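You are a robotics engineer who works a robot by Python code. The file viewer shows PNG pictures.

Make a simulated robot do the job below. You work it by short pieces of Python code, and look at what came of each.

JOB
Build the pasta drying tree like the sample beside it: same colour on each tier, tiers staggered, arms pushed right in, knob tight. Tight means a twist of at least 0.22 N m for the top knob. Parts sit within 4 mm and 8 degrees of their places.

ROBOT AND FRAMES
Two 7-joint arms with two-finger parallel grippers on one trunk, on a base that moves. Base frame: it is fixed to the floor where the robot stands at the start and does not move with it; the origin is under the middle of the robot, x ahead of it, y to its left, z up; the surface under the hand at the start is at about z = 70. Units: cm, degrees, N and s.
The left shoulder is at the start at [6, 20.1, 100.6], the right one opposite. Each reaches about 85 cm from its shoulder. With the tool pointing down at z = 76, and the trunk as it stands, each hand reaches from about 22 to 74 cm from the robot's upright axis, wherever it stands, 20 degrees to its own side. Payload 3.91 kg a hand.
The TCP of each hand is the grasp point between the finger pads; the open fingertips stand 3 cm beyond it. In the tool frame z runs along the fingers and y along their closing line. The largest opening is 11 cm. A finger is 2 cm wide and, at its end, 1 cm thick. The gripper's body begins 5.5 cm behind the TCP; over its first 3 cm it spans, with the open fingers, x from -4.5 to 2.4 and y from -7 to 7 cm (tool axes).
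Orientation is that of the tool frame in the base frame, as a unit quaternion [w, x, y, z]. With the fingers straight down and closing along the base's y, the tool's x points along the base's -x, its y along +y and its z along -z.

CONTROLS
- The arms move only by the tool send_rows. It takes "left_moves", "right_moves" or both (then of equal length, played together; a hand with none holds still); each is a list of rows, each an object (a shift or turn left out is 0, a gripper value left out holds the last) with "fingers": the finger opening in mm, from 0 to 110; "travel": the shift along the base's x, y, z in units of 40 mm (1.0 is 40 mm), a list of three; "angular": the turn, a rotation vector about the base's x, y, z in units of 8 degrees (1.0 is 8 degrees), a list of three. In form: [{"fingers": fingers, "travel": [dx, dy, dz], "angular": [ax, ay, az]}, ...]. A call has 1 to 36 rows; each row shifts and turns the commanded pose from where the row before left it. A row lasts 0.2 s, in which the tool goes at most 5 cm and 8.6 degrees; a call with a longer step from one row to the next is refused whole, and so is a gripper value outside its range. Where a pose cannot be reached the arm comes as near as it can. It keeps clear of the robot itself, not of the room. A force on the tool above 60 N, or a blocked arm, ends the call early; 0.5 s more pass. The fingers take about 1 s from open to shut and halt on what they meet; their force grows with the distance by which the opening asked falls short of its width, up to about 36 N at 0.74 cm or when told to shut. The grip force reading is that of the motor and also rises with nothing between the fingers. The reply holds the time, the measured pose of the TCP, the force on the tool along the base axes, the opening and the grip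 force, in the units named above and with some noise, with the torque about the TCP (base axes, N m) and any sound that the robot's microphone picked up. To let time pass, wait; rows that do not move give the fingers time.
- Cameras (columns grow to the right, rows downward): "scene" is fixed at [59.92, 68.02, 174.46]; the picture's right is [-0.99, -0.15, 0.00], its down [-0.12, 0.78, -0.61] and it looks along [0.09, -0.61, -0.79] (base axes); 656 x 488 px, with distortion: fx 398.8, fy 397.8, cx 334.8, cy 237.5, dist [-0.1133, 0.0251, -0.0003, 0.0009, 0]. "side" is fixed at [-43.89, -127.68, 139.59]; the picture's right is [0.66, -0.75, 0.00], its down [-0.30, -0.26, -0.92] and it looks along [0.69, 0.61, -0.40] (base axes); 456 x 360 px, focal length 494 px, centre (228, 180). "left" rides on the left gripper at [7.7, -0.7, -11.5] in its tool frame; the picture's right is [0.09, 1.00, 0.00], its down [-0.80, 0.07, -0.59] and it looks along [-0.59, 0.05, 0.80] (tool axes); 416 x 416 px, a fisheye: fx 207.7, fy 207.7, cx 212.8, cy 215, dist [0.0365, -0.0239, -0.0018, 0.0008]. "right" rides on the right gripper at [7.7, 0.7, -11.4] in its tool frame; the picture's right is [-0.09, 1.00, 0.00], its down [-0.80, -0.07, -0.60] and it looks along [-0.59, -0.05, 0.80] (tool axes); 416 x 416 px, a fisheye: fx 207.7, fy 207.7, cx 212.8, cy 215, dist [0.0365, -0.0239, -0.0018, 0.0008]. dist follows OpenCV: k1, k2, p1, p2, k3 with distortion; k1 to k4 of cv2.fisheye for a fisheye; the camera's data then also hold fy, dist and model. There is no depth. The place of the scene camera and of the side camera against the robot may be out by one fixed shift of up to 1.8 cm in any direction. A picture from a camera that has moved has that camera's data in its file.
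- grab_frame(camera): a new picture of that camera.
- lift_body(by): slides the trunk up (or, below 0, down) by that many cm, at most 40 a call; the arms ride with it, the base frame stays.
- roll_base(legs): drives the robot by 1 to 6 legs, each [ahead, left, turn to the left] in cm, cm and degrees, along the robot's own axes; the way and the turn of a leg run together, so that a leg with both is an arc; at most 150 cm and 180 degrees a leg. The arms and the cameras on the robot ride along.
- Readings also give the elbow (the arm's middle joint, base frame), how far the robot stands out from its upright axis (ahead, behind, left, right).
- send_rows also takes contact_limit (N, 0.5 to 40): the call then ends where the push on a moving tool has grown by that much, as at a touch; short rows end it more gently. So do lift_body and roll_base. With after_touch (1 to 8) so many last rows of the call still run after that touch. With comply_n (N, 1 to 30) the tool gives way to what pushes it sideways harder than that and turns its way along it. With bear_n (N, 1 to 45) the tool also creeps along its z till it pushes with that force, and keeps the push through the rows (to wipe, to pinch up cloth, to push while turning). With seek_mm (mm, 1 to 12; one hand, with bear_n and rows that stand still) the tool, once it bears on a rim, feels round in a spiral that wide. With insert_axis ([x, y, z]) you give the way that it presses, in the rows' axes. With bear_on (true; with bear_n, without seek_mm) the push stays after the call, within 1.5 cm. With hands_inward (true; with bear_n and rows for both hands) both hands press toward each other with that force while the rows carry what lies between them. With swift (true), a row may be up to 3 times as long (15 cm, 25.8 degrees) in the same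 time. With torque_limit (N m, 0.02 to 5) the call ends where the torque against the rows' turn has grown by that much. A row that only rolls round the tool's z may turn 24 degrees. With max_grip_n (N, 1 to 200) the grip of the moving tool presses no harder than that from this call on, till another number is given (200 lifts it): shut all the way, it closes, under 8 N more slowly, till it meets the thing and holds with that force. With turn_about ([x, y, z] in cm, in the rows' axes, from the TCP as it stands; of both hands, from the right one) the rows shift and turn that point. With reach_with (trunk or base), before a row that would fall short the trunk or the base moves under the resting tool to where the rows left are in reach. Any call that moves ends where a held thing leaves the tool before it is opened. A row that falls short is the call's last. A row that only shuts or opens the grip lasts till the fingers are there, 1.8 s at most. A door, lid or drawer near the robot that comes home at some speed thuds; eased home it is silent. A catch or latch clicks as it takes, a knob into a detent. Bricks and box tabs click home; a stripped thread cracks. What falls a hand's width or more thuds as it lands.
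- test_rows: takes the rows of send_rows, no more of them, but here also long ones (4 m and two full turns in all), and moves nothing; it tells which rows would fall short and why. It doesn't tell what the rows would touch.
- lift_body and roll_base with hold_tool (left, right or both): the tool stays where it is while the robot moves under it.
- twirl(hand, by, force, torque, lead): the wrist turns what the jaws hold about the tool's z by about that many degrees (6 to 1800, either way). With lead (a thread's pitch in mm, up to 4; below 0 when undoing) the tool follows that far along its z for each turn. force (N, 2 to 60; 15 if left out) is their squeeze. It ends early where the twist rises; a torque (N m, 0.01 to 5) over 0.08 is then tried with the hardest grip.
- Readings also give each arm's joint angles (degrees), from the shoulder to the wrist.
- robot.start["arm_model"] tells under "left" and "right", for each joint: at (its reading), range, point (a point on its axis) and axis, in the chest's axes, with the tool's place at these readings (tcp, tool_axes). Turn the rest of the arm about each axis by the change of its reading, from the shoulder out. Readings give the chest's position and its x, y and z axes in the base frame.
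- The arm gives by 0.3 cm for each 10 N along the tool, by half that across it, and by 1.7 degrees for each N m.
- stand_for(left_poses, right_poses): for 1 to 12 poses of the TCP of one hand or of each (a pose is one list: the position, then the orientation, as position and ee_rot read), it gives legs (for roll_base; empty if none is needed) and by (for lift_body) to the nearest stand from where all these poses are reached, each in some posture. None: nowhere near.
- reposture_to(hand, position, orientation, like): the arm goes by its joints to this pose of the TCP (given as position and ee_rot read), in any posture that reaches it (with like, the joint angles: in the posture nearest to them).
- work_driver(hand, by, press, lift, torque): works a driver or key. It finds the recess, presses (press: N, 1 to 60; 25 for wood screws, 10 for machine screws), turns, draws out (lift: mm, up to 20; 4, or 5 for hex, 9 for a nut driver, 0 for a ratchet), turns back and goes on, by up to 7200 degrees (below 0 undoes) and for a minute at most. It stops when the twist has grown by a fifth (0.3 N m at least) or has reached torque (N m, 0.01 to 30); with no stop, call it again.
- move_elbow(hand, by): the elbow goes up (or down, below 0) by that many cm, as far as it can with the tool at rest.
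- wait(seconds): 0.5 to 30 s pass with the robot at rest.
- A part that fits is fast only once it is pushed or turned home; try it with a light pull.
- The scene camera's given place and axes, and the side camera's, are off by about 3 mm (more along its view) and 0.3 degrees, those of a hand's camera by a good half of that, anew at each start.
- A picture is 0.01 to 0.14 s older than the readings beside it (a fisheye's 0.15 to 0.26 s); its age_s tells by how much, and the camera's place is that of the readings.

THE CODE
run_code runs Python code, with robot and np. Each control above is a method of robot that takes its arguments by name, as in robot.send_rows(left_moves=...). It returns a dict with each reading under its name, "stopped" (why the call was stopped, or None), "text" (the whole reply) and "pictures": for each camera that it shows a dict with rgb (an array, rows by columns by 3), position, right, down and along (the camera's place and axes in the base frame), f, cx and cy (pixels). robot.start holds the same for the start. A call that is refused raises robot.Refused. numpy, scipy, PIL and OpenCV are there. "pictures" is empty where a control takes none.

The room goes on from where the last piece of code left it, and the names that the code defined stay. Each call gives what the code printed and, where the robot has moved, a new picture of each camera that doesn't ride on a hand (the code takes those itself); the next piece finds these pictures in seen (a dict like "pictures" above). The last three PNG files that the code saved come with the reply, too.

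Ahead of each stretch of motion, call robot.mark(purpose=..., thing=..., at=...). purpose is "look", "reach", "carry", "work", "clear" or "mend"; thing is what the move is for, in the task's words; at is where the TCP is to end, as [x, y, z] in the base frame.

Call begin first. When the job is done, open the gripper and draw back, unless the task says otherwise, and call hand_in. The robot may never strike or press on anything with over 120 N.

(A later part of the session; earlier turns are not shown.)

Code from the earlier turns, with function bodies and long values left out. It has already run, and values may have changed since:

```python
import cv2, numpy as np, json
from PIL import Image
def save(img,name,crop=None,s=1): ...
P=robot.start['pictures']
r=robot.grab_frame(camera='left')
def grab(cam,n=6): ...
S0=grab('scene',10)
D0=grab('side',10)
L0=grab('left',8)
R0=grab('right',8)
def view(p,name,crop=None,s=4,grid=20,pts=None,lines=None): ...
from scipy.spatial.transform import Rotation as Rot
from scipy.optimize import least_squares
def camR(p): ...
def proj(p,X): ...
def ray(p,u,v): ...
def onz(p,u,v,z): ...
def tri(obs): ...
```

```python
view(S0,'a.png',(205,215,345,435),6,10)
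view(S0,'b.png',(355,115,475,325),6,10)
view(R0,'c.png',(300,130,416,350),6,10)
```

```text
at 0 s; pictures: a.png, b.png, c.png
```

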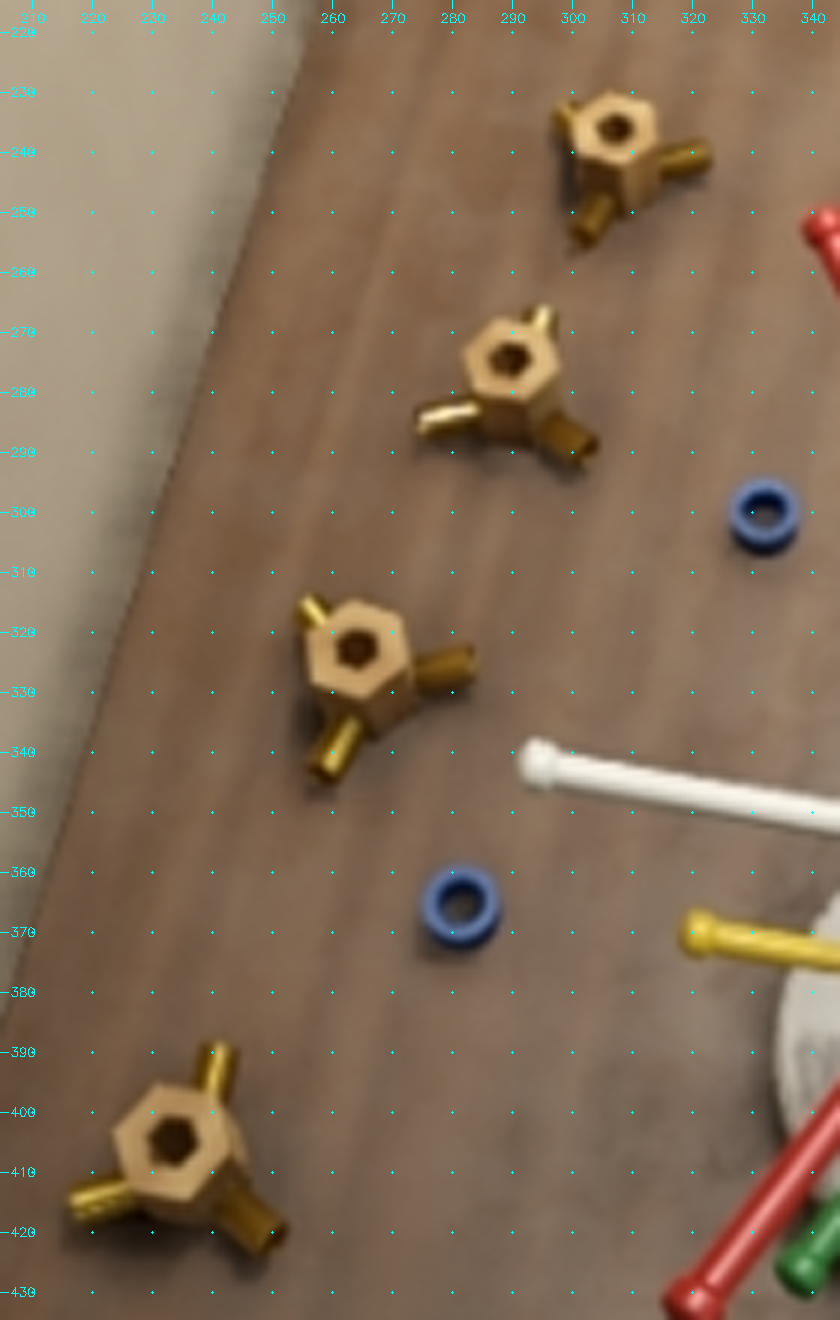

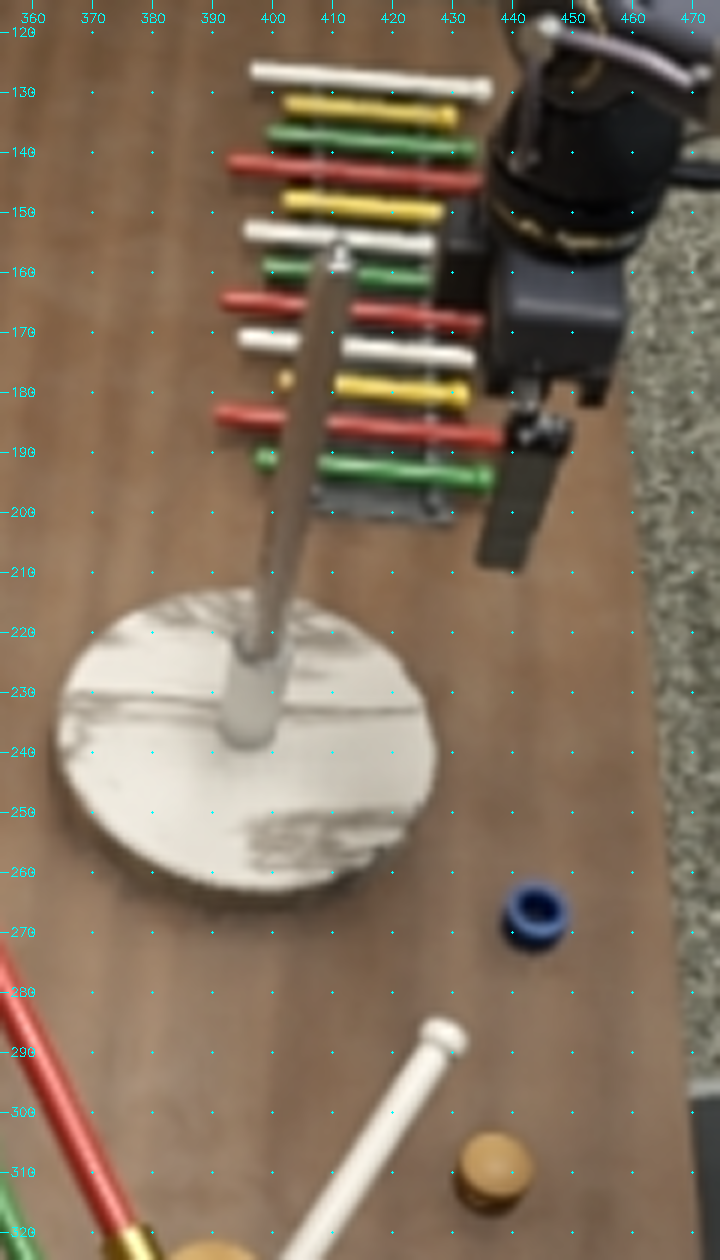

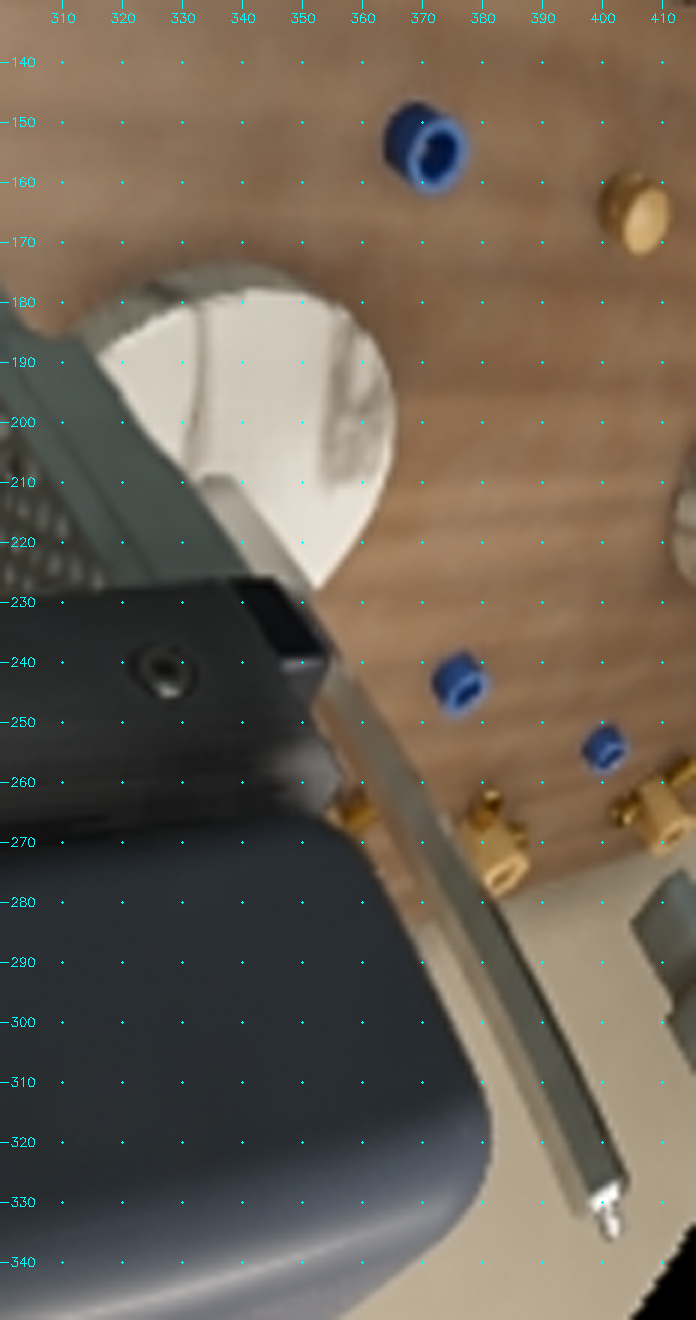

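```python
OBS={}
def ob(n,**k):
    OBS.setdefault(n,{}).update(k)
Db=[(173.1,217.1),(175.4,224.3),(193.3,222.6),(196.1,230.1),(202.6,236.1),(218.3,236.6),(224.4,242.7),(241,243),(242.7,254.1),(259.6,254.6),(273.6,257.6),(279,266.7)]
Rb={0:(252.9,167.4),1:(235.4,157.2),2:(221.1,175.7),3:(202.4,166.2),4:(184.9,162.6),5:(171.1,175.9),6:(154.2,172.2),8:(124.1,171.6),9:(114.2,184.2),10:(103.7,190.4),11:(88.6,183.4)}
Lb=[(89.8,96.6),(76.1,88.1),(66,105.9),(54.2,98.2),(44.2,96.3),(35.9,108.6),(27.3,106.2),(21.1,117.6),(13,107.4)]
for i in range(12):
    ob(f'b{i}',D=Db[i])
    if i in Rb: ob(f'b{i}',R=Rb[i])
    if i<len(Lb): ob(f'b{i}',L=Lb[i])
ob('b11',S=(434.7,129.4));ob('b10',S=(429.4,133.7));ob('b2',S=(431.1,180.2));ob('b0',S=(435.2,193.9))
ob('sp0',S=(443.7,266.3),L=(233.2,82.5),R=(372.3,155),D=(102.7,191.2))
ob('sp1',S=(332,299.3),L=(277,221),R=(377.3,244.7),D=(147.4,152.6))
ob('sp2',S=(281.5,364.7),R=(401,255),D=(133.4,134.9))
ob('knob',S=(437,309),L=(304.5,106.3),R=(407.3,166.2),D=(81.7,175.9))
ob('h0',S=(307.3,236),D=(203.4,149.2)); ob('h1',S=(289.6,274.4),R=(384,275.5))
ob('h2',S=(264,322.7),D=(160.4,128.9),R=(411.5,268)); ob('h3',S=(233.4,404.7),D=(130.9,117.9))
ob('stud',R=(401.8,335.5),S=(411.5,155.5))
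ob('collar',L=(180.3,167),S=(398.3,222),D=(156,161.5))
# sample
ob('sknob',S=(390.4,330),D=(67.4,54))
ob('sy1',S=(406.6,333.4),D=(78.5,129.3),L=(370.6,181.3))
ob('sy2',S=(321.2,370.2),D=(103.2,113.3))
ob('sy3',S=(405.7,430.3),D=(44.2,118.6))
ob('sg1',S=(350.2,305.8),D=(112,103.3),L=(352.5,258.3))
ob('sw1',S=(428.2,287.8),D=(74.6,92.3))
CAM={'S':S0,'D':D0,'L':L0,'R':R0}
def adj(p,dt,dr):
    q=dict(p); R=Rot.from_rotvec(np.radians(dr)).as_matrix()
    q['position']=p['position']+dt
    for k in('right','down','along'): q[k]=R@p[k]
    return q
names=list(OBS)
X0=np.array([tri([(CAM[c],*uv) for c,uv in OBS[n].items()])[0] for n in names])
def cams(x):
    sh=x[:3];C={}
    for i,c in enumerate('SDLR'):
        v=x[3+6*i:9+6*i]; C[c]=adj(CAM[c],v[:3]+(sh if c in'SD' else 0),v[3:])
    return C
def res(x):
    C=cams(x);X=x[27:].reshape(-1,3);r=[]
    for n,Xi in zip(names,X):
        for c,uv in OBS[n].items(): r+=list((proj(C[c],Xi)[0]-uv)/0.5)
    r+=list(x[:3]/1.0)
    for i,c in enumerate('SDLR'):
        v=x[3+6*i:9+6*i];k=1 if c in 'SD' else .55
        r+=list(v[:3]/(.3*k))+list(v[3:]/(.3*k))
    return np.array(r)
sol=least_squares(res,np.r_[np.zeros(27),X0.ravel()],loss='soft_l1')
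print(sol.x[:3]);print(sol.x[3:27].reshape(4,6))
C0=cams(sol.x);PT=dict(zip(names,sol.x[27:].reshape(-1,3)))
for n in names: print(n,PT[n],{c:np.round(proj(C0[c],PT[n])[0]-uv,1).tolist() for c,uv in OBS[n].items()})
```

```text
[-0.04 -0.33 -0.98]
[[-0.03  0.01 -0.06  0.44  0.34 -0.11]
 [ 0.03 -0.04 -0.   -0.07  0.36 -0.07]
 [ 0.07 -0.   -0.01 -0.16 -0.06  0.03]
 [-0.07  0.01  0.03  0.12 -0.11  0.02]]
b0 [ 38.92 -33.41  72.06] {'D': [0.0, -0.1], 'R': [0.1, -0.1], 'L': [-0.3, -0.0], 'S': [-0.2, 0.3]}
b1 [ 36.5  -36.96  71.99] {'D': [-0.0, -0.0], 'R': [-0.0, 0.0], 'L': [0.0, -0.0]}
b2 [ 40.29 -40.13  72.16] {'D': [-0.2, -0.2], 'R': [-0.2, -0.1], 'L': [0.1, 0.2], 'S': [0.0, 0.2]}
b3 [ 37.85 -43.71  72.1 ] {'D': [-0.0, 0.0], 'R': [0.0, -0.0], 'L': [-0.0, 0.1]}
b4 [ 36.76 -47.16  72.  ] {'D': [-0.2, 0.1], 'R': [-0.0, 0.1], 'L': [-0.0, 0.0]}
b5 [ 39.35 -50.53  72.08] {'D': [0.0, -0.1], 'R': [-0.1, -0.0], 'L': [0.1, -0.0]}
b6 [ 38.04 -53.92  72.12] {'D': [0.2, -0.0], 'R': [0.1, -0.0], 'L': [-0.1, -0.1]}
b7 [ 40.7  -57.23  72.13] {'D': [-0.0, 0.0], 'L': [-0.0, 0.0]}
b8 [ 37.1  -60.79  71.93] {'D': [-0.1, 0.2], 'R': [0.1, 0.2], 'L': [-0.2, -0.1]}
b9 [ 39.66 -64.17  72.04] {'D': [0.1, -0.0], 'R': [0.0, -0.1]}
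b10 [ 40.87 -67.58  72.03] {'D': [0.0, -0.1], 'R': [-0.1, -0.0], 'S': [-0.1, 0.1]}
b11 [ 38.5  -70.98  72.04] {'D': [0.1, 0.0], 'R': [0.2, 0.1], 'S': [0.4, -0.1]}
sp0 [36.21 -3.38 71.79] {'S': [0.2, -0.3], 'L': [0.1, 0.3], 'R': [0.1, -0.1], 'D': [0.0, 0.2]}
sp1 [68.43 13.04 71.74] {'S': [-0.0, -0.1], 'L': [0.1, 0.0], 'R': [0.2, -0.1], 'D': [0.2, 0.1]}
sp2 [78.52 34.21 71.59] {'S': [-0.1, -0.1], 'R': [0.6, -0.1], 'D': [0.2, 0.2]}
knob [38.42 11.85 72.06] {'S': [-0.1, -0.3], 'L': [-0.1, 0.5], 'R': [0.2, -0.4], 'D': [-0.3, 0.2]}
h0 [79.26 -6.25 74.78] {'S': [-0.1, -0.1], 'D': [-0.2, 0.1]}
h1 [79.34 14.52 84.61] {'S': [0.3, 0.5], 'R': [-0.4, 15.7]}
h2 [85.13 24.66 74.73] {'S': [0.2, 0.2], 'D': [-0.4, 0.0], 'R': [-27.6, 6.9]}
h3 [87.26 46.92 74.6 ] {'S': [-0.1, -0.1], 'D': [-0.3, 0.1]}
stud [ 51.97 -11.68 106.8 ] {'R': [0.1, -0.3], 'S': [-0.2, -0.5]}
collar [ 51.78 -11.92  79.72] {'L': [-0.1, -0.1], 'S': [0.0, 0.4], 'D': [0.1, -0.3]}
sknob [ 54.23  37.14 108.1 ] {'S': [0.0, 0.0], 'D': [0.0, -0.0]}
sy1 [48.12 25.9  83.35] {'S': [0.1, 0.0], 'D': [0.3, 0.0], 'L': [0.1, -0.0]}
sy2 [67.1  37.79 82.92] {'S': [0.0, 0.0], 'D': [0.0, -0.0]}
sy3 [47.13 48.28 83.17] {'S': [-0.1, -0.0], 'D': [-0.2, 0.0]}
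sg1 [62.45 24.26 90.65] {'S': [-0.2, -0.1], 'D': [0.2, -0.8], 'L': [0.1, -0.7]}
sw1 [45.81 21.34 98.1 ] {'S': [0.2, 0.1], 'D': [0.4, -0.1]}
at 0 s; pictures: none, as the robot has not moved
```

```python
import time, os
print(os.cpu_count())
OBS['h0']['R']=(384,275.5); OBS['h1']['R']=(411.5,268); del OBS['h2']['R']
X0=np.array([tri([(CAM[c],*uv) for c,uv in OBS[n].items()])[0] for n in names])
sol=least_squares(res,np.r_[np.zeros(27),X0.ravel()],loss='soft_l1')
print(sol.x[:3]);print(sol.x[3:27].reshape(4,6))
C0=cams(sol.x);PT=dict(zip(names,sol.x[27:].reshape(-1,3)))
for n in names[12:]: print(n,PT[n],{c:np.round(proj(C0[c],PT[n])[0]-uv,1).tolist() for c,uv in OBS[n].items()})
S=C0['S'];D=C0['D']
for uv in [(295,105),(184,466),(461,200),(481,487),(300,483)]: print('table',uv,onz(S,*uv,70))
for uv in [(428,204),(312,316),(70,198),(128,118)]: print('tableD',uv,onz(D,*uv,70))
view(D0,'a.png',None,2.7,40); view(S0,'b.png',(400,0,656,488),2.6,20)
```

```text
2
[-0.05 -0.27 -1.07]
[[-0.04  0.01 -0.07  0.4   0.32 -0.14]
 [ 0.03 -0.03 -0.   -0.08  0.32 -0.07]
 [ 0.07  0.01 -0.01 -0.16 -0.06  0.02]
 [-0.07 -0.    0.03  0.14 -0.1   0.02]]
sp0 [36.21 -3.37 71.78] {'S': [0.3, -0.3], 'L': [0.1, 0.3], 'R': [0.0, -0.1], 'D': [-0.0, 0.2]}
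sp1 [68.44 13.05 71.73] {'S': [-0.0, -0.1], 'L': [0.1, 0.0], 'R': [0.2, -0.1], 'D': [0.2, 0.1]}
sp2 [78.52 34.21 71.6 ] {'S': [-0.1, -0.1], 'R': [0.6, -0.1], 'D': [0.2, 0.2]}
knob [38.43 11.88 72.04] {'S': [-0.0, -0.3], 'L': [-0.1, 0.5], 'R': [0.2, -0.4], 'D': [-0.3, 0.2]}
h0 [79.14 -6.03 74.81] {'S': [0.1, 0.4], 'D': [-0.8, 0.0], 'R': [-56.4, 4.3]}
h1 [76.94 21.09 95.55] {'S': [0.3, 0.4], 'R': [-0.4, 39.3]}
h2 [85.21 24.59 74.71] {'S': [-0.1, -0.1], 'D': [-0.1, 0.1]}
h3 [87.26 46.91 74.61] {'S': [-0.1, -0.1], 'D': [-0.3, 0.1]}
stud [ 51.97 -11.68 106.8 ] {'R': [0.1, -0.3], 'S': [-0.3, -0.7]}
collar [ 51.78 -11.91  79.71] {'L': [-0.1, -0.1], 'S': [-0.0, 0.4], 'D': [0.1, -0.3]}
sknob [ 54.24  37.18 108.07] {'S': [0.0, 0.0], 'D': [0.0, -0.0]}
sy1 [48.13 25.93 83.32] {'S': [0.1, 0.1], 'D': [0.3, 0.0], 'L': [0.1, -0.0]}
sy2 [67.11 37.8  82.91] {'S': [0.0, 0.0], 'D': [0.0, -0.0]}
sy3 [47.16 48.29 83.14] {'S': [-0.1, -0.0], 'D': [-0.1, 0.0]}
sg1 [62.46 24.28 90.63] {'S': [-0.2, -0.1], 'D': [0.2, -0.8], 'L': [0.1, -0.8]}
sw1 [45.81 21.38 98.07] {'S': [0.2, 0.1], 'D': [0.4, -0.1]}
table (295, 105) [ 99.82 -81.59  70.  ]
table (184, 466) [96.14 61.95 70.  ]
table (461, 200) [ 29.18 -34.09  70.  ]
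table (481, 487) [27.23 55.96 70.  ]
table (300, 483) [68.51 60.69 70.  ]
tableD (428, 204) [ 99.22 -83.35  70.  ]
tableD (312, 316) [ 30.65 -85.36  70.  ]
tableD (70, 198) [28.56  3.66 70.  ]
tableD (128, 118) [95.91 60.51 70.  ]
at 0 s; pictures: a.png, b.png
```

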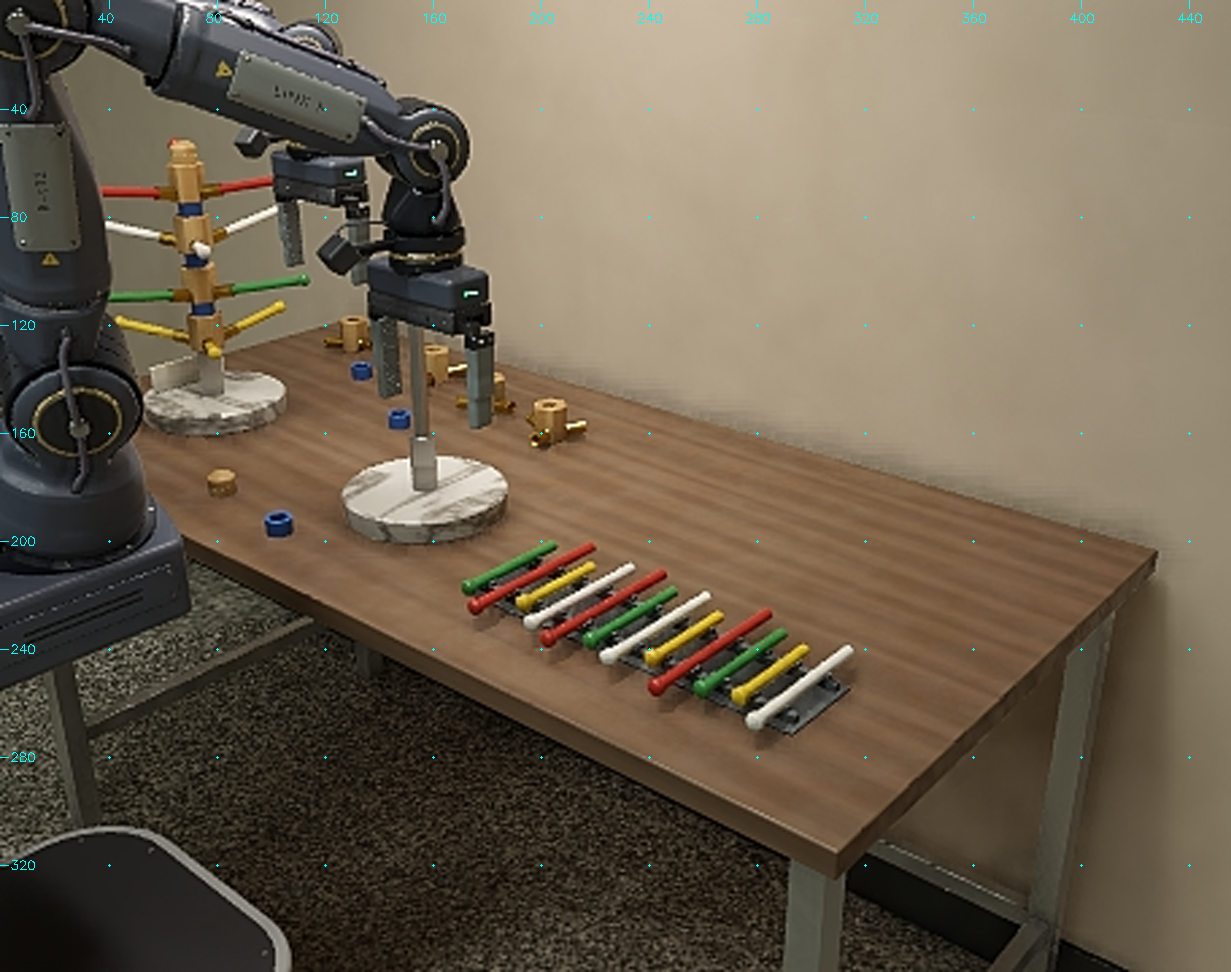

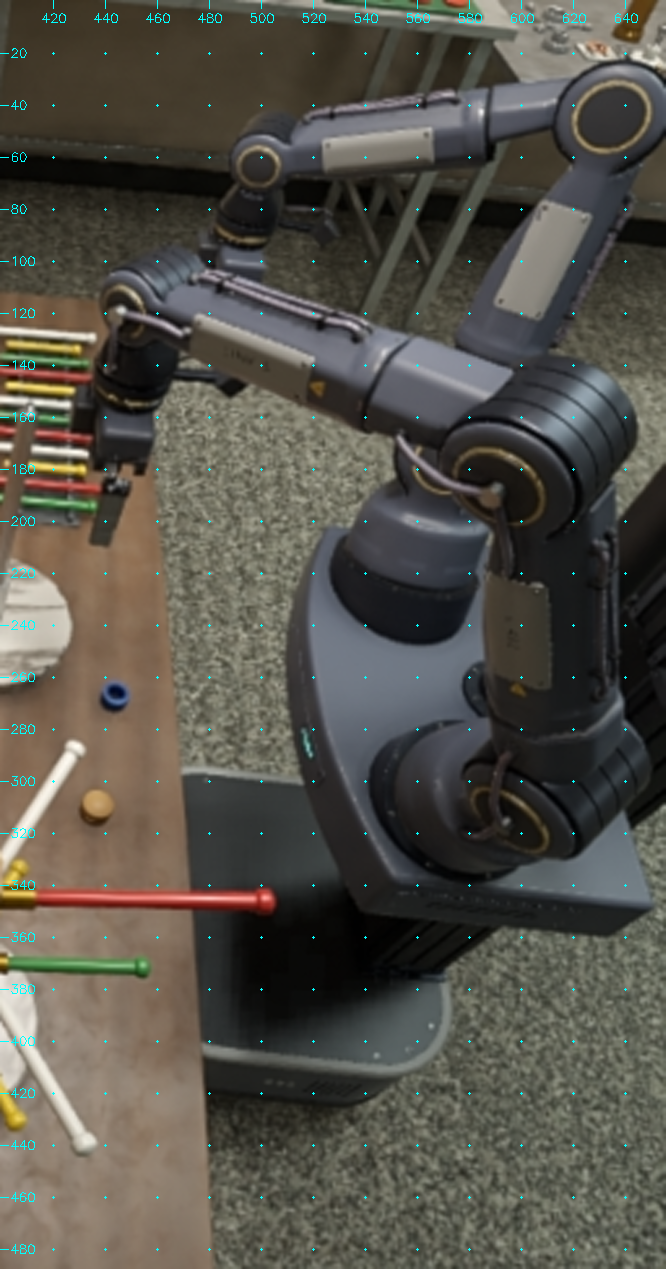

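```python
del OBS['h0']['R']; OBS['h2']['R']=(384,275.5); OBS['h3']['R']=(411.5,268); del OBS['h1']
names=list(OBS)
X0=np.array([tri([(CAM[c],*uv) for c,uv in OBS[n].items()])[0] for n in names])
sol=least_squares(res,np.r_[np.zeros(27),X0.ravel()],loss='soft_l1')
print(sol.x[:3]);print(sol.x[3:27].reshape(4,6))
C0=cams(sol.x);PT=dict(zip(names,sol.x[27:].reshape(-1,3)));S=C0['S'];D=C0['D']
CAL=sol.x[:27].copy()
for n in names[12:]: print(n,PT[n],{c:np.round(proj(C0[c],PT[n])[0]-uv,1).tolist() for c,uv in OBS[n].items()})
PT['h1']=onz(S,289.6,274.4,74.75);print(PT['h1'])
tips={'h0':[(322.6,240.4),(301.8,254.2)],'h1':[(274.6,285),(302.6,289.7),(295.4,266.2)],'h2':[(283.2,325),(258.4,343.7),(256,315)],'h3':[(216.7,415.7),(250,421.2),(241,389)]}
for h,t in tips.items():
    for z in (71.8,72.2):
        o=[]
        for uv in t:
            d=onz(S,*uv,z)-PT[h]; o.append((round(np.hypot(*d[:2]),2),round(np.degrees(np.arctan2(d[1],d[0])),1)))
        print(h,z,o)
# sample arms by symmetry
sc=np.array([54.15,37.25])
def symfit(uvs,az0):
    def r(x):
        return np.concatenate([proj(S,[x[3]+x[0]*np.cos(np.radians(x[2]+a)),x[4]+x[0]*np.sin(np.radians(x[2]+a)),x[1]])[0]-uv for a,uv in zip((0,120,240),uvs)]+[(x[3:5]-sc)*30])
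    s=least_squares(r,[15,90,az0,*sc]);return s.x,s.fun
print(symfit([(321.2,370.2),(405.7,430.3),(406.6,333.4)],2))
print(symfit([(338.4,426.2),(454,371.7),(350.2,305.8)],62))
print(symfit([(294.5,341.8),(432,439.2),(428.2,287.8)],2))
print(symfit([(320.2,432.2),(501,346),(342.2,252.2)],62))
view(D0,'a.png',(30,45,125,165),10,10)
view(R0,'b.png',(370,290,416,345),18,5)
view(D0,'c.png',(180,135,225,175),22,5)
```

```text
[-0.27 -0.32 -0.7 ]
[[-0.01 -0.01 -0.03  0.52  0.2  -0.13]
 [-0.01 -0.02 -0.02 -0.16  0.36 -0.14]
 [ 0.06 -0.01 -0.01 -0.16 -0.06  0.03]
 [-0.05  0.02  0.03  0.11 -0.07  0.09]]
sp0 [36.18 -3.38 71.77] {'S': [0.3, -0.3], 'L': [0.1, 0.2], 'R': [0.0, -0.0], 'D': [0.0, 0.3]}
sp1 [68.44 13.05 71.71] {'S': [0.1, 0.1], 'L': [0.0, 0.0], 'R': [0.0, 0.1], 'D': [0.1, 0.1]}
sp2 [78.59 34.21 71.51] {'S': [0.1, 0.0], 'R': [0.3, 0.2], 'D': [0.2, 0.2]}
knob [38.39 11.87 72.03] {'S': [-0.0, -0.3], 'L': [-0.0, 0.4], 'R': [0.2, -0.2], 'D': [-0.3, 0.3]}
h0 [79.31 -6.3  74.8 ] {'S': [-0.1, -0.1], 'D': [-0.1, 0.1]}
h2 [85.28 24.61 74.77] {'S': [0.0, 0.0], 'D': [-0.2, -0.2], 'R': [-0.4, -0.0]}
h3 [87.42 46.92 74.44] {'S': [-0.0, -0.0], 'D': [-0.1, 0.3], 'R': [0.1, 0.2]}
stud [ 51.86 -11.74 106.8 ] {'R': [0.1, -0.2], 'S': [-0.1, -0.3]}
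collar [ 51.77 -11.92  79.74] {'L': [-0.2, -0.1], 'S': [0.0, 0.5], 'D': [0.1, -0.3]}
sknob [ 54.16  37.1  108.11] {'S': [-0.0, -0.0], 'D': [-0.0, 0.0]}
sy1 [48.1  25.9  83.34] {'S': [0.1, 0.0], 'D': [0.2, 0.0], 'L': [0.1, -0.0]}
sy2 [67.13 37.79 82.89] {'S': [0.0, 0.0], 'D': [0.0, -0.0]}
sy3 [47.11 48.32 83.12] {'S': [-0.1, -0.1], 'D': [-0.3, 0.0]}
sg1 [62.44 24.24 90.67] {'S': [-0.2, -0.1], 'D': [0.2, -0.8], 'L': [0.1, -0.6]}
sw1 [45.74 21.31 98.13] {'S': [0.2, 0.1], 'D': [0.4, -0.1]}
[81.72  8.41 74.75]
h0 71.8 [(np.float64(4.76), np.float64(-165.3)), (np.float64(5.17), np.float64(79.9))]
h0 72.2 [(np.float64(4.76), np.float64(-169.0)), (np.float64(5.43), np.float64(81.3))]
h1 71.8 [(np.float64(4.96), np.float64(30.8)), (np.float64(5.1), np.float64(146.3)), (np.float64(4.95), np.float64(-95.3))]
h1 72.2 [(np.float64(4.99), np.float64(33.6)), (np.float64(5.29), np.float64(144.8)), (np.float64(4.71), np.float64(-96.7))]
h2 71.8 [(np.float64(4.9), np.float64(-162.5)), (np.float64(5.04), np.float64(81.5)), (np.float64(4.86), np.float64(-42.0))]
h2 72.2 [(np.float64(4.93), np.float64(-164.7)), (np.float64(5.17), np.float64(82.9)), (np.float64(4.65), np.float64(-41.3))]
h3 71.8 [(np.float64(4.92), np.float64(34.3)), (np.float64(5.11), np.float64(149.4)), (np.float64(4.68), np.float64(-91.1))]
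h3 72.2 [(np.float64(4.86), np.float64(35.8)), (np.float64(5.23), np.float64(149.2)), (np.float64(4.59), np.float64(-92.5))]
(array([13.06, 82.93,  2.45, 54.15, 37.25]), array([-0.27,  0.03, -0.34, -0.11, -0.17, -0.14, -0.12,  0.02]))
(array([15.54, 90.5 , 62.32, 54.14, 37.25]), array([-0.41,  0.04, -0.49, -0.2 , -0.21, -0.17, -0.18,  0.03]))
(array([18.  , 98.26,  2.31, 54.15, 37.25]), array([-0.13,  0.2 , -0.3 , -0.11,  0.1 , -0.21, -0.06,  0.01]))
(array([ 20.51, 105.71,  62.3 ,  54.15,  37.25]), array([ 0.17,  0.07,  0.02,  0.09,  0.11, -0.09,  0.06, -0.01]))
at 0 s; pictures: a.png, b.png, c.png
```

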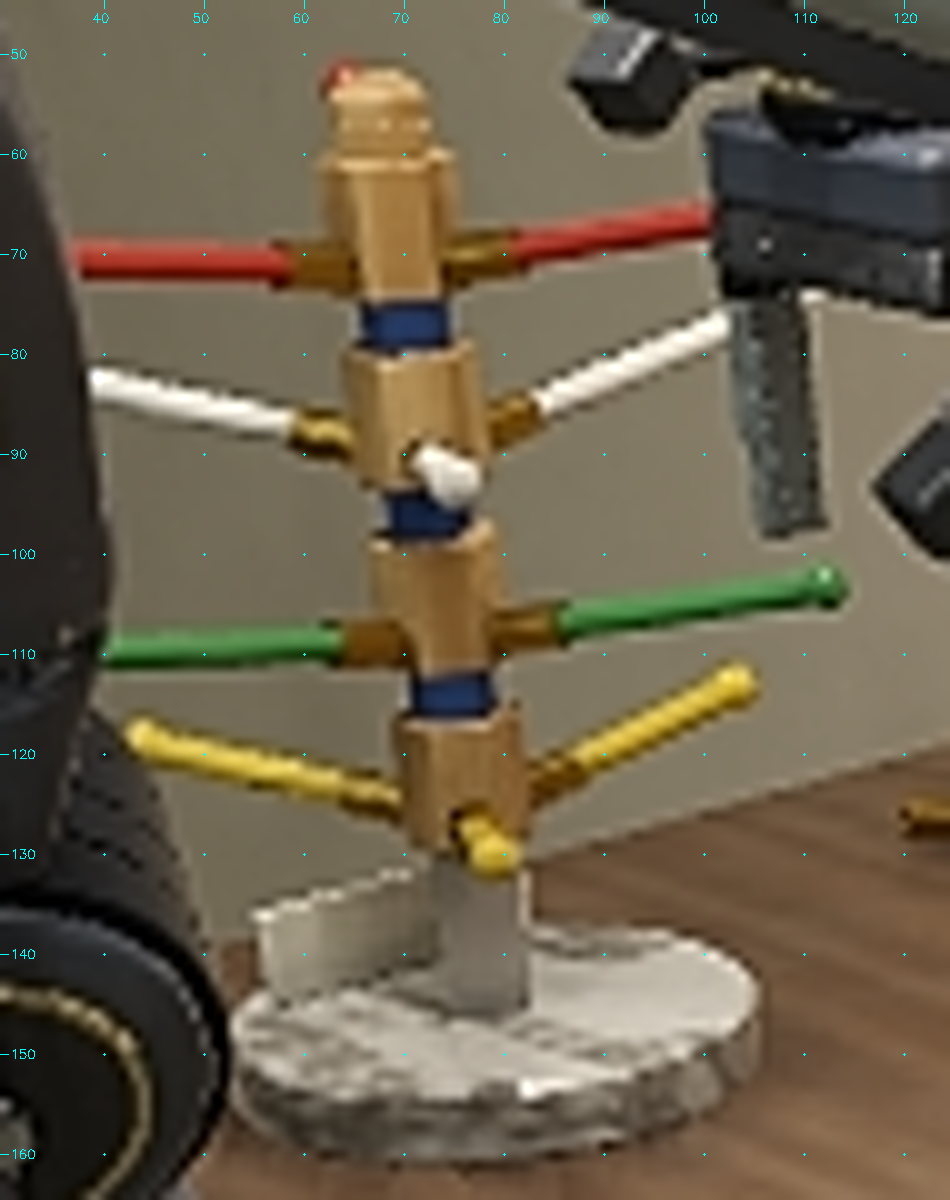

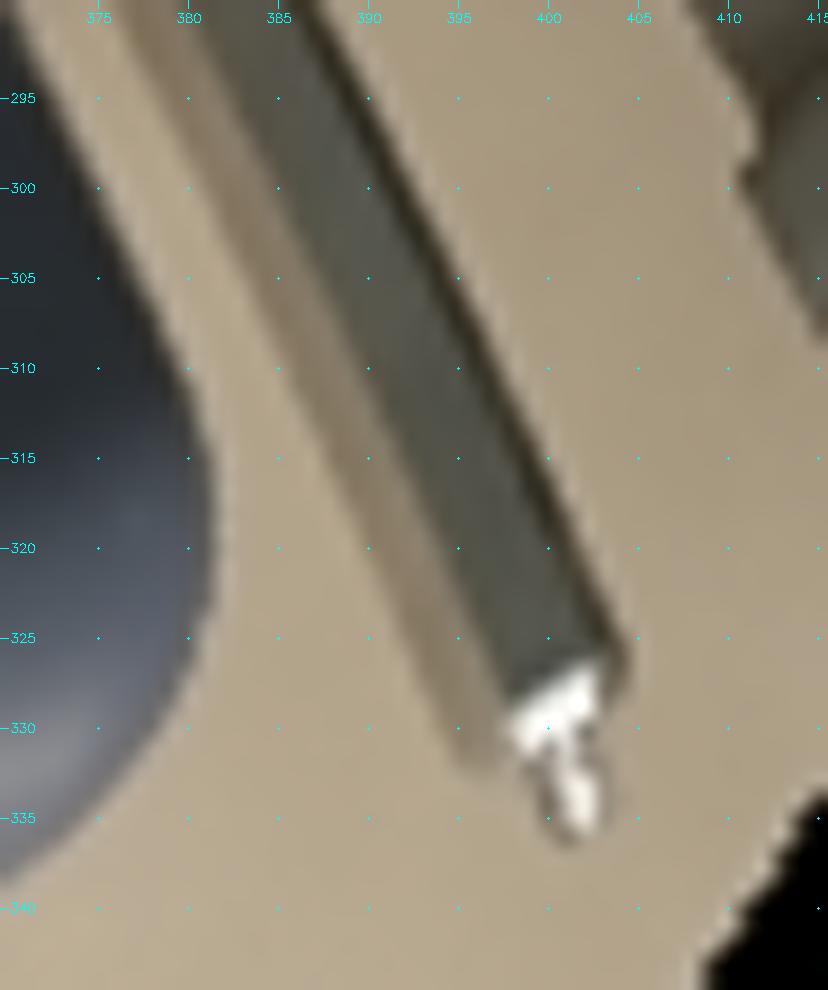

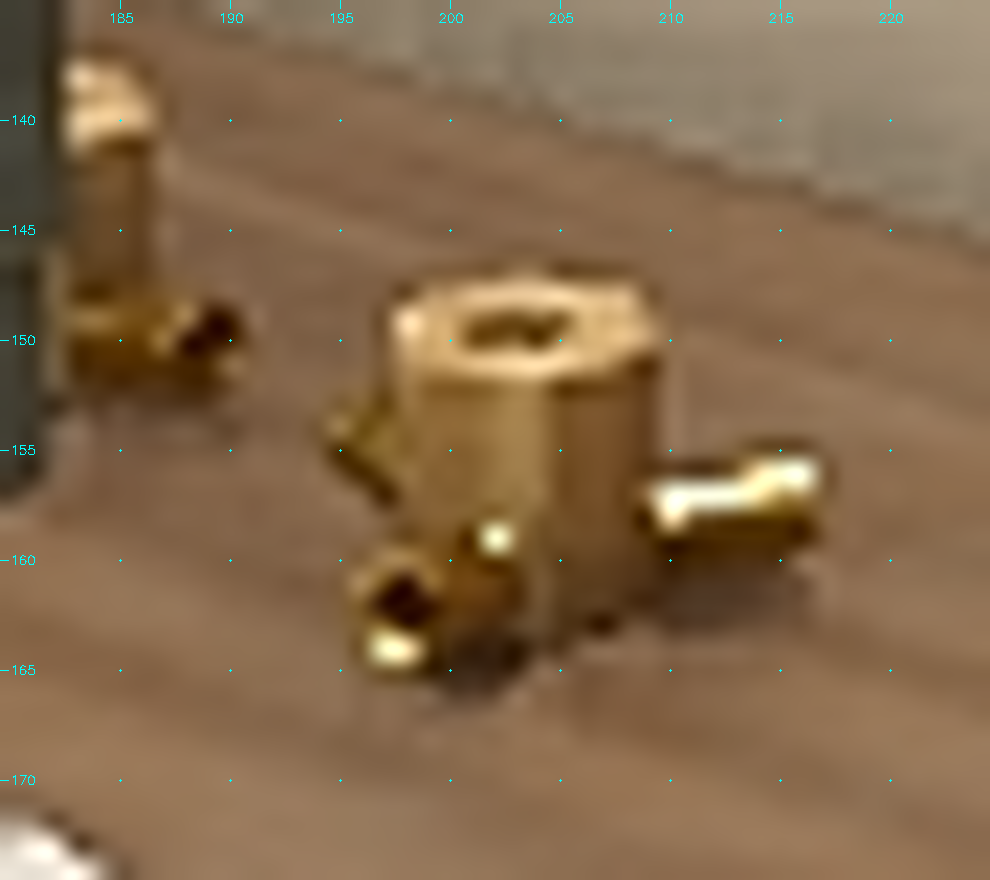

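```python
print('plate RF top',tri([(S,525.5,203.5),(D,67.5,198.6)]))
X,_=tri([(S,525.5,203.5),(D,67.5,198.6)])
for uv in [(538,348),(650,348),(513,282),(516,235),(522,315)]: print(onz(S,*uv,X[2]))
for z in (74,76,78,80): print(z,onz(D,70,225.6,z))
Rr=C0['R']
print('base corner',tri([(Rr,262,78),(D,104,338)]))
for z in(25,30,35):
    print(z,[onz(Rr,*uv,z) for uv in [(252,30),(266,74),(300,85),(340,87),(353,70)]],[onz(S,*uv,z) for uv in[(480,402),(570,385),(475,296)]])
AM=robot.start['arm_model']
class Arm:
    def __init__(s,m):
        s.q0=np.radians(m['at']);s.P=np.array(m['point']);s.A=np.array(m['axis']);s.A/=np.linalg.norm(s.A,axis=1)[:,None]
        s.lim=np.radians(m['range']);s.tcp=np.array(m['tcp']);U,_,Vt=np.linalg.svd(np.array(m['tool_axes']).T);s.R0=U@Vt
        s.K=[np.array([[0,-a[2],a[1]],[a[2],0,-a[0]],[-a[1],a[0],0]]) for a in s.A];s.K2=[k@k for k in s.K]
    def fk(s,q):
        R=np.eye(3);t=np.zeros(3);P=np.zeros((7,3));A=np.zeros((7,3))
        for i in range(7):
            P[i]=R@s.P[i]+t;A[i]=R@s.A[i]
            d=q[i]-s.q0[i];Ri=np.eye(3)+np.sin(d)*s.K[i]+(1-np.cos(d))*s.K2[i]
            t=t+R@(s.P[i]-Ri@s.P[i]);R=R@Ri
        return R@s.tcp+t,R@s.R0,P,A
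    def ik(s,p,R,q,it=60,ns=None):
        q=np.array(q,float)
        for k in range(it):
            pp,RR,P,A=s.fk(q)
            e=np.r_[(p-pp),20*Rot.from_matrix(R@RR.T).as_rotvec()]
            n=np.linalg.norm(e)
            if n<0.02 and (ns is None or k>5): return q,n
            J=np.r_[np.cross(A,pp-P).T,20*A.T]
            if n>10:e=e*10/n
            Ji=J.T@np.linalg.inv(J@J.T+(1.0 if n>1 else .1)*np.eye(6))
            dq=Ji@e
            if ns is not None and k<6: dq+=(np.eye(7)-Ji@J)@(ns-q)*0.1
            q=np.clip(q+dq,s.lim[:,0]+.02,s.lim[:,1]-.02)
        return q,n
ARM={h:Arm(AM[h]) for h in('left','right')}
for h in ARM:
    p,R,P,A=ARM[h].fk(np.zeros(7));print(h,p,R,P,A,sep='\n')
def q2R(q): return Rot.from_quat([q[1],q[2],q[3],q[0]]).as_matrix()
def R2q(R):
    x,y,z,w=Rot.from_matrix(R).as_quat();return [float(w),float(x),float(y),float(z)]
def Rz(a): return Rot.from_euler('z',a,degrees=True).as_matrix()
def toolR(az,th):
    # fingers point toward azimuth az, th degrees below level; camera on the low side
    a=np.radians(th);z=np.array([np.cos(a),0,-np.sin(a)]);y=np.array([0,1.,0]);x=np.cross(y,z)
    return Rz(az)@np.c_[x,y,z]
for h,pos,az in [('left',[87.4,46.9,75],1),('right',[87.4,46.9,75],61),('right',[79.3,-6.3,75],-13)]:
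    print(robot.stand_for(**{h+'_poses':[pos+R2q(toolR(az,45))]}))
print(robot.test_rows(right_moves=[{'travel':[10,8,-5],'angular':[0,-45/8,0]}]))
```

```text
plate RF top (array([ 13.06, -22.48,  83.84]), [[-0.8, -0.4], [-1.1, 0.2]])
[16.16 25.75 83.84]
[-13.24  22.43  83.84]
[20.39  7.51 83.84]
[17.56 -9.02 83.84]
[19.12 17.19 83.84]
74 [ 14.89 -18.91  74.  ]
76 [ 13.06 -22.27  76.  ]
78 [ 11.24 -25.64  78.  ]
80 [  9.42 -29.    80.  ]
base corner (array([ 20.04, -22.14,  34.04]), [[2.0, -2.5], [4.0, -0.1]])
25 [array([  0.78, -23.57,  25.  ]), array([ 19.26, -19.21,  25.  ]), array([23.2 , -4.93, 25.  ]), array([21.98, 14.52, 25.  ]), array([12.84, 21.42, 25.  ])] [array([12.4 , 22.57, 25.  ]), array([-23.06,  12.18,  25.  ]), array([ 12.21, -22.36,  25.  ])]
30 [array([  1.98, -24.54,  30.  ]), array([ 19.38, -20.43,  30.  ]), array([23.09, -6.97, 30.  ]), array([21.95, 11.34, 30.  ]), array([13.33, 17.84, 30.  ])] [array([13.98, 24.08, 30.  ]), array([-20.28,  14.05,  30.  ]), array([ 13.8 , -19.33,  30.  ])]
35 [array([  3.18, -25.51,  35.  ]), array([ 19.51, -21.65,  35.  ]), array([22.99, -9.02, 35.  ]), array([21.92,  8.17, 35.  ]), array([13.83, 14.26, 35.  ])] [array([15.57, 25.6 , 35.  ]), array([-17.5 ,  15.91,  35.  ]), array([ 15.4 , -16.31,  35.  ])]
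left
[ 5.78 49.65 80.3 ]
[[ 1.    0.   -0.  ]
 [ 0.    0.94  0.34]
 [ 0.   -0.34  0.94]]
[[  5.89  14.71 -15.1 ]
 [  5.87  20.25   0.01]
 [  5.86  23.73   9.53]
 [  5.83  31.87  31.75]
 [  5.82  35.3   41.12]
 [  5.79  42.6   61.05]
 [  5.79  45.01  67.62]]
[[-0.    0.34  0.94]
 [ 0.    0.94 -0.34]
 [ 0.   -0.34 -0.94]
 [ 0.    0.94 -0.34]
 [ 0.   -0.34 -0.94]
 [ 0.    0.94 -0.34]
 [ 0.   -0.34 -0.94]]
right
[  5.77 -49.27  80.39]
[[ 1.   -0.   -0.  ]
 [ 0.    0.94 -0.34]
 [ 0.    0.34  0.94]]
[[  5.89 -14.53 -15.07]
 [  5.87 -20.03   0.05]
 [  5.86 -23.5    9.58]
 [  5.84 -31.59  31.81]
 [  5.82 -35.    41.2 ]
 [  5.8  -42.26  61.12]
 [  5.79 -44.65  67.7 ]]
[[ 0.    0.34 -0.94]
 [-0.    0.94  0.34]
 [-0.   -0.34  0.94]
 [-0.    0.94  0.34]
 [-0.   -0.34  0.94]
 [-0.    0.94  0.34]
 [-0.   -0.34  0.94]]
{'stopped': None, 'text': 'legs: [[22.5, 7.5, 0.0]]\nby: 0.0', 'legs': [[22.5, 7.5, 0.0]], 'by': 0.0, 'pictures': {}}
{'stopped': None, 'text': 'legs: [[22.5, 22.5, 0.0], [0.0, 0.0, 30.0]]\nby: 0.0', 'legs': [[22.5, 22.5, 0.0], [0.0, 0.0, 30.0]], 'by': 0.0, 'pictures': {}}
{'stopped': None, 'text': 'legs: [[15.0, -7.5, 0.0]]\nby: 0.0', 'legs': [[15.0, -7.5, 0.0]], 'by': 0.0, 'pictures': {}}
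{'stopped': None, 'text': 'every row is in reach', 'every row is in reach': '', 'pictures': {}}
at 0 s; pictures: scene, side
```

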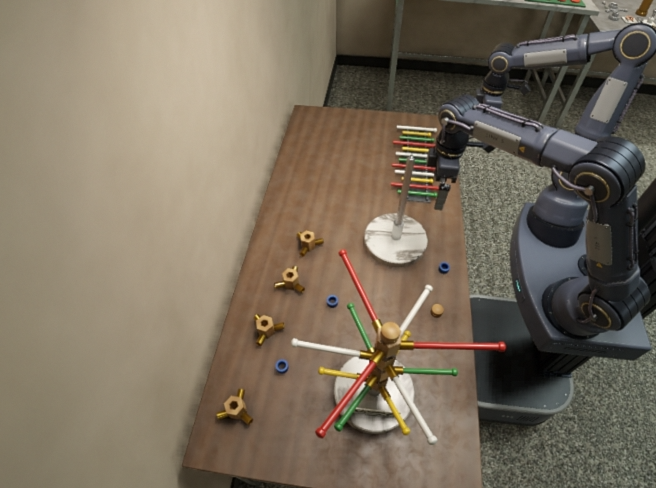

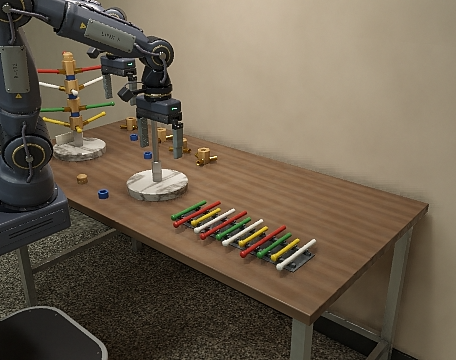

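```python
def Ry_(a): c,s=np.cos(a),np.sin(a);return np.array([[c,0,s],[0,1,0],[-s,0,c]])
def Rz_(a): c,s=np.cos(a),np.sin(a);return np.array([[c,-s,0],[s,c,0],[0,0,1]])
def Rx_(a): c,s=np.cos(a),np.sin(a);return np.array([[1,0,0],[0,c,-s],[0,s,c]])
L1,L2,L3=33.8,31.2,20.5
SH={'left':np.array([5.87,20.14,0]),'right':np.array([5.87,-20.14,0])}
BB={'left':Rx_(np.radians(-20)),'right':Rx_(np.radians(20))}
SG={'left':1,'right':-1}
LIM=np.array(AM['left']['range'])
def chest(st): # st = x,y,heading,z
    return np.array([st[0],st[1],st[3]]),Rz(st[2])
def FK(h,q,st):
    q=np.radians(q);c,Rc=chest(st);S_=c+Rc@SH[h]
    R1=Rc@BB[h]@Rz_(SG[h]*q[0]);R3=R1@Ry_(q[1])@Rz_(-q[2]);E=S_+L1*R3[:,2]
    R5=R3@Ry_(q[3])@Rz_(-q[4]);W=E+L2*R5[:,2];R7=R5@Ry_(q[5])@Rz_(-q[6])
    return dict(S=S_,E=E,W=W,p=W+L3*R7[:,2],R=R7,a2=R1[:,1],a4=R3[:,1],a6=R5[:,1],M=S_-16*(Rc@BB[h])[:,2])
def wrap(a): return (a+180)%360-180
def IK(h,p,R,st,psi,margin=2):
    c,Rc=chest(st);S_=c+Rc@SH[h];W=np.array(p)-L3*R[:,2];d=W-S_;n=np.linalg.norm(d)
    if n>L1+L2-.15 or n<14: return []
    u=d/n;up=np.array([0,0,1.])-u[2]*u;up/=np.linalg.norm(up);lf=np.cross(up,u)
    a=(L1**2-L2**2+n*n)/(2*n);r=np.sqrt(L1**2-a*a);ps=np.radians(psi)
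    E=S_+a*u+r*(np.cos(ps)*up+np.sin(ps)*lf) # psi>0: elbow to the left
    z3=(E-S_)/L1;z5=(W-E)/L2;y3=np.cross(z3,z5);y3/=np.linalg.norm(y3);R3=np.c_[np.cross(y3,z3),y3,z3]
    q4=np.arccos(np.clip(z3@z5,-1,1));M=(Rc@BB[h]).T@R3;N=(R3@Ry_(q4)).T@R;out=[]
    def zyz(M,s):
        b=s*np.arccos(np.clip(M[2,2],-1,1));return np.arctan2(s*M[1,2],s*M[0,2]),b,np.arctan2(s*M[2,1],-s*M[2,0])
    for s1 in(1,-1):
        a1,a2,a3=zyz(M,s1)
        for s2 in(1,-1):
            a5,a6,a7=zyz(N,s2);q=np.degrees([SG[h]*a1,a2,-a3,q4,-a5,a6,-a7])
            if np.all(q>LIM[:,0]+margin) and np.all(q<LIM[:,1]-margin): out.append(q)
    return out
def seg(a,b,r,step=2.5):
    a=np.array(a,float);b=np.array(b,float);n=max(2,int(np.linalg.norm(b-a)/step)+2)
    return np.c_[a+(b-a)*np.linspace(0,1,n)[:,None],np.full(n,r)]
def handsph(gap):
    o=[]
    for x in(-3.0,-1.05,.9):
        for z in(-7.0,-10.):
            o.append(seg([x,-5.6,z],[x,5.6,z],1.65,1.4))
    o.append(seg([0,0,-13],[0,0,-17],4.3));o.append(seg([3,0,-14],[8,0,-13.5],1.3,1.5));o.append(np.array([[8.7,0,-12.9,2.9]]))
    for sgn in(1,-1):
        for x in(-.5,.5):
            o.append(seg([x,sgn*(gap/2+.5),2.5],[x,sgn*(gap/2+.5),-.5],.6,.7));o.append(seg([x,sgn*(gap/2+.8),-1],[x,sgn*(gap/2+.8),-5],.85,1))
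    return np.vstack(o)
_HS={}
def handW(p,R,gap):
    g=round(gap,1)
    if g not in _HS:_HS[g]=handsph(g)
    H=_HS[g];return np.c_[H[:,:3]@R.T+p,H[:,3]]
def armsph(f):
    return np.vstack([seg(f['M'],f['S'],7.5),seg(f['S']-3*f['a2'],f['S']+3*f['a2'],6.3),seg(f['S'],f['E'],5.3),seg(f['E']-2.5*f['a4'],f['E']+2.5*f['a4'],5.8),seg(f['E'],f['W'],4.3),seg(f['W']-2*f['a6'],f['W']+2*f['a6'],4.4)])
def trunksph(st):
    c,Rc=chest(st);o=[]
    for y in np.linspace(-21,21,11):
        xf=17-5.5*(y/21)**2
        o.append(seg([-10,y,-20.7],[xf,y,-20.7],4.3,4))
    o.append(seg([-18,0,-70],[-18,0,25],9,5))
    T=np.vstack(o);return np.c_[T[:,:3]@Rc.T+c,T[:,3]]
def dirv(az,el=0): a=np.radians(az);e=np.radians(el);return np.array([np.cos(a)*np.cos(e),np.sin(a)*np.cos(e),np.sin(e)])
ZT=69.75
def treesph(c,az0,tiers=(0,1,2,3)):
    o=[seg([*c,80],[*c,106],2.4,2)]
    for k in tiers:
        for j in range(3):
            d=dirv(az0+60*k+120*j);r=13.06+2.48*k;z=82.93+7.6*k
            o.append(seg(np.r_[c,81+7*k]+2*d,np.r_[c,z]+r*d,.8,1.3))
    return np.vstack(o)
def basesph(c):
    return np.vstack([seg([*c,72],[*c,78.5],1.5,1.5)]+[seg([*c,71],np.r_[c,71]+7.8*dirv(a),1.4,2) for a in range(0,360,15)])
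SAMPLE=np.vstack([treesph(sc,2.3),basesph(sc),seg([50,42,74],[58,42,74],2.5)])
PC=np.array([51.8,-11.85])
POST=np.vstack([seg([*PC,79],[*PC,106.5],.95,1),basesph(PC)])
def dist(A,B):
    from scipy.spatial.distance import cdist
    return (cdist(A[:,:3],B[:,:3])-A[:,3:4]-B[:,3][None]).min()
st0=[0.23,-0.08,0,100.61]
def drawsph(p,Sp,name,crop=None,s=2.5):
    im=view(p,None,crop,s,0);x0,y0=(crop or(0,0))[:2]
    uv=proj(p,Sp[:,:3]);dd=(Sp[:,:3]-p['position'])@p['along']
    m=np.zeros(im.shape[:2],np.uint8)
    for (u,v),r,d in zip(uv,Sp[:,3],dd): cv2.circle(m,(int((u-x0+.5)*s),int((v-y0+.5)*s)),int(r*p['f']/d*s),255,-1)
    cs,_=cv2.findContours(m,cv2.RETR_LIST,cv2.CHAIN_APPROX_NONE);cv2.drawContours(im,cs,-1,(255,0,255),1);Image.fromarray(im).save(name)
al=[]
for h in SH:
    f=FK(h,robot.start[h+'_joint angles'],st0);print(f['p'],f['E'],f['R']);al+=[armsph(f),handW(f['p'],f['R'],11)]
    print([IK(h,f['p'],f['R'],st0,ps) for ps in(-10,0,10)])
drawsph(S,np.vstack(al+[trunksph(st0),SAMPLE,POST]),'a.png',(280,0,656,488),2.6)
drawsph(D,np.vstack(al+[trunksph(st0),SAMPLE,POST]),'b.png',(0,0,240,260),5)
```

```text
[ 44.07  -6.42 103.25] [ 21.88  14.59 129.99] [[-1.  0.  0.]
 [ 0.  1.  0.]
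 [-0.  0. -1.]]
[[array([-62.43,  45.41, -37.88,  74.5 ,   9.05,  78.08,  28.53]), array([117.57, -45.41, 142.12,  74.5 ,   9.05,  78.08,  28.53])], [array([-55.27,  42.4 , -24.57,  74.5 ,  -0.09,  77.59,  34.94])], [array([-46.92,  40.66, -10.17,  74.5 ,  -9.22,  78.1 ,  41.35])]]
[ 36.49 -23.9  105.91] [  2.6  -30.39 132.65] [[-0.72  0.65  0.24]
 [ 0.65  0.52  0.55]
 [ 0.23  0.56 -0.8 ]]
[[array([-101.08,   12.45,  125.15,  111.4 ,  -30.78,   71.27,  -10.54]), array([-101.08,   12.45,  125.15,  111.4 ,  149.22,  -71.27,  169.46]), array([ 78.92, -12.45, -54.85, 111.4 , -30.78,  71.27, -10.54]), array([ 78.92, -12.45, -54.85, 111.4 , 149.22, -71.27, 169.46])], [array([-86.14,  19.29, 116.87, 111.4 , -38.01,  76.12,  -3.17]), array([ 93.86, -19.29, -63.13, 111.4 , -38.01,  76.12,  -3.17])], [array([-77.26,  26.43, 114.79, 111.4 , -44.42,  81.77,   3.4 ]), array([102.74, -26.43, -65.21, 111.4 , -44.42,  81.77,   3.4 ])]]
at 0 s; pictures: a.png, b.png
```

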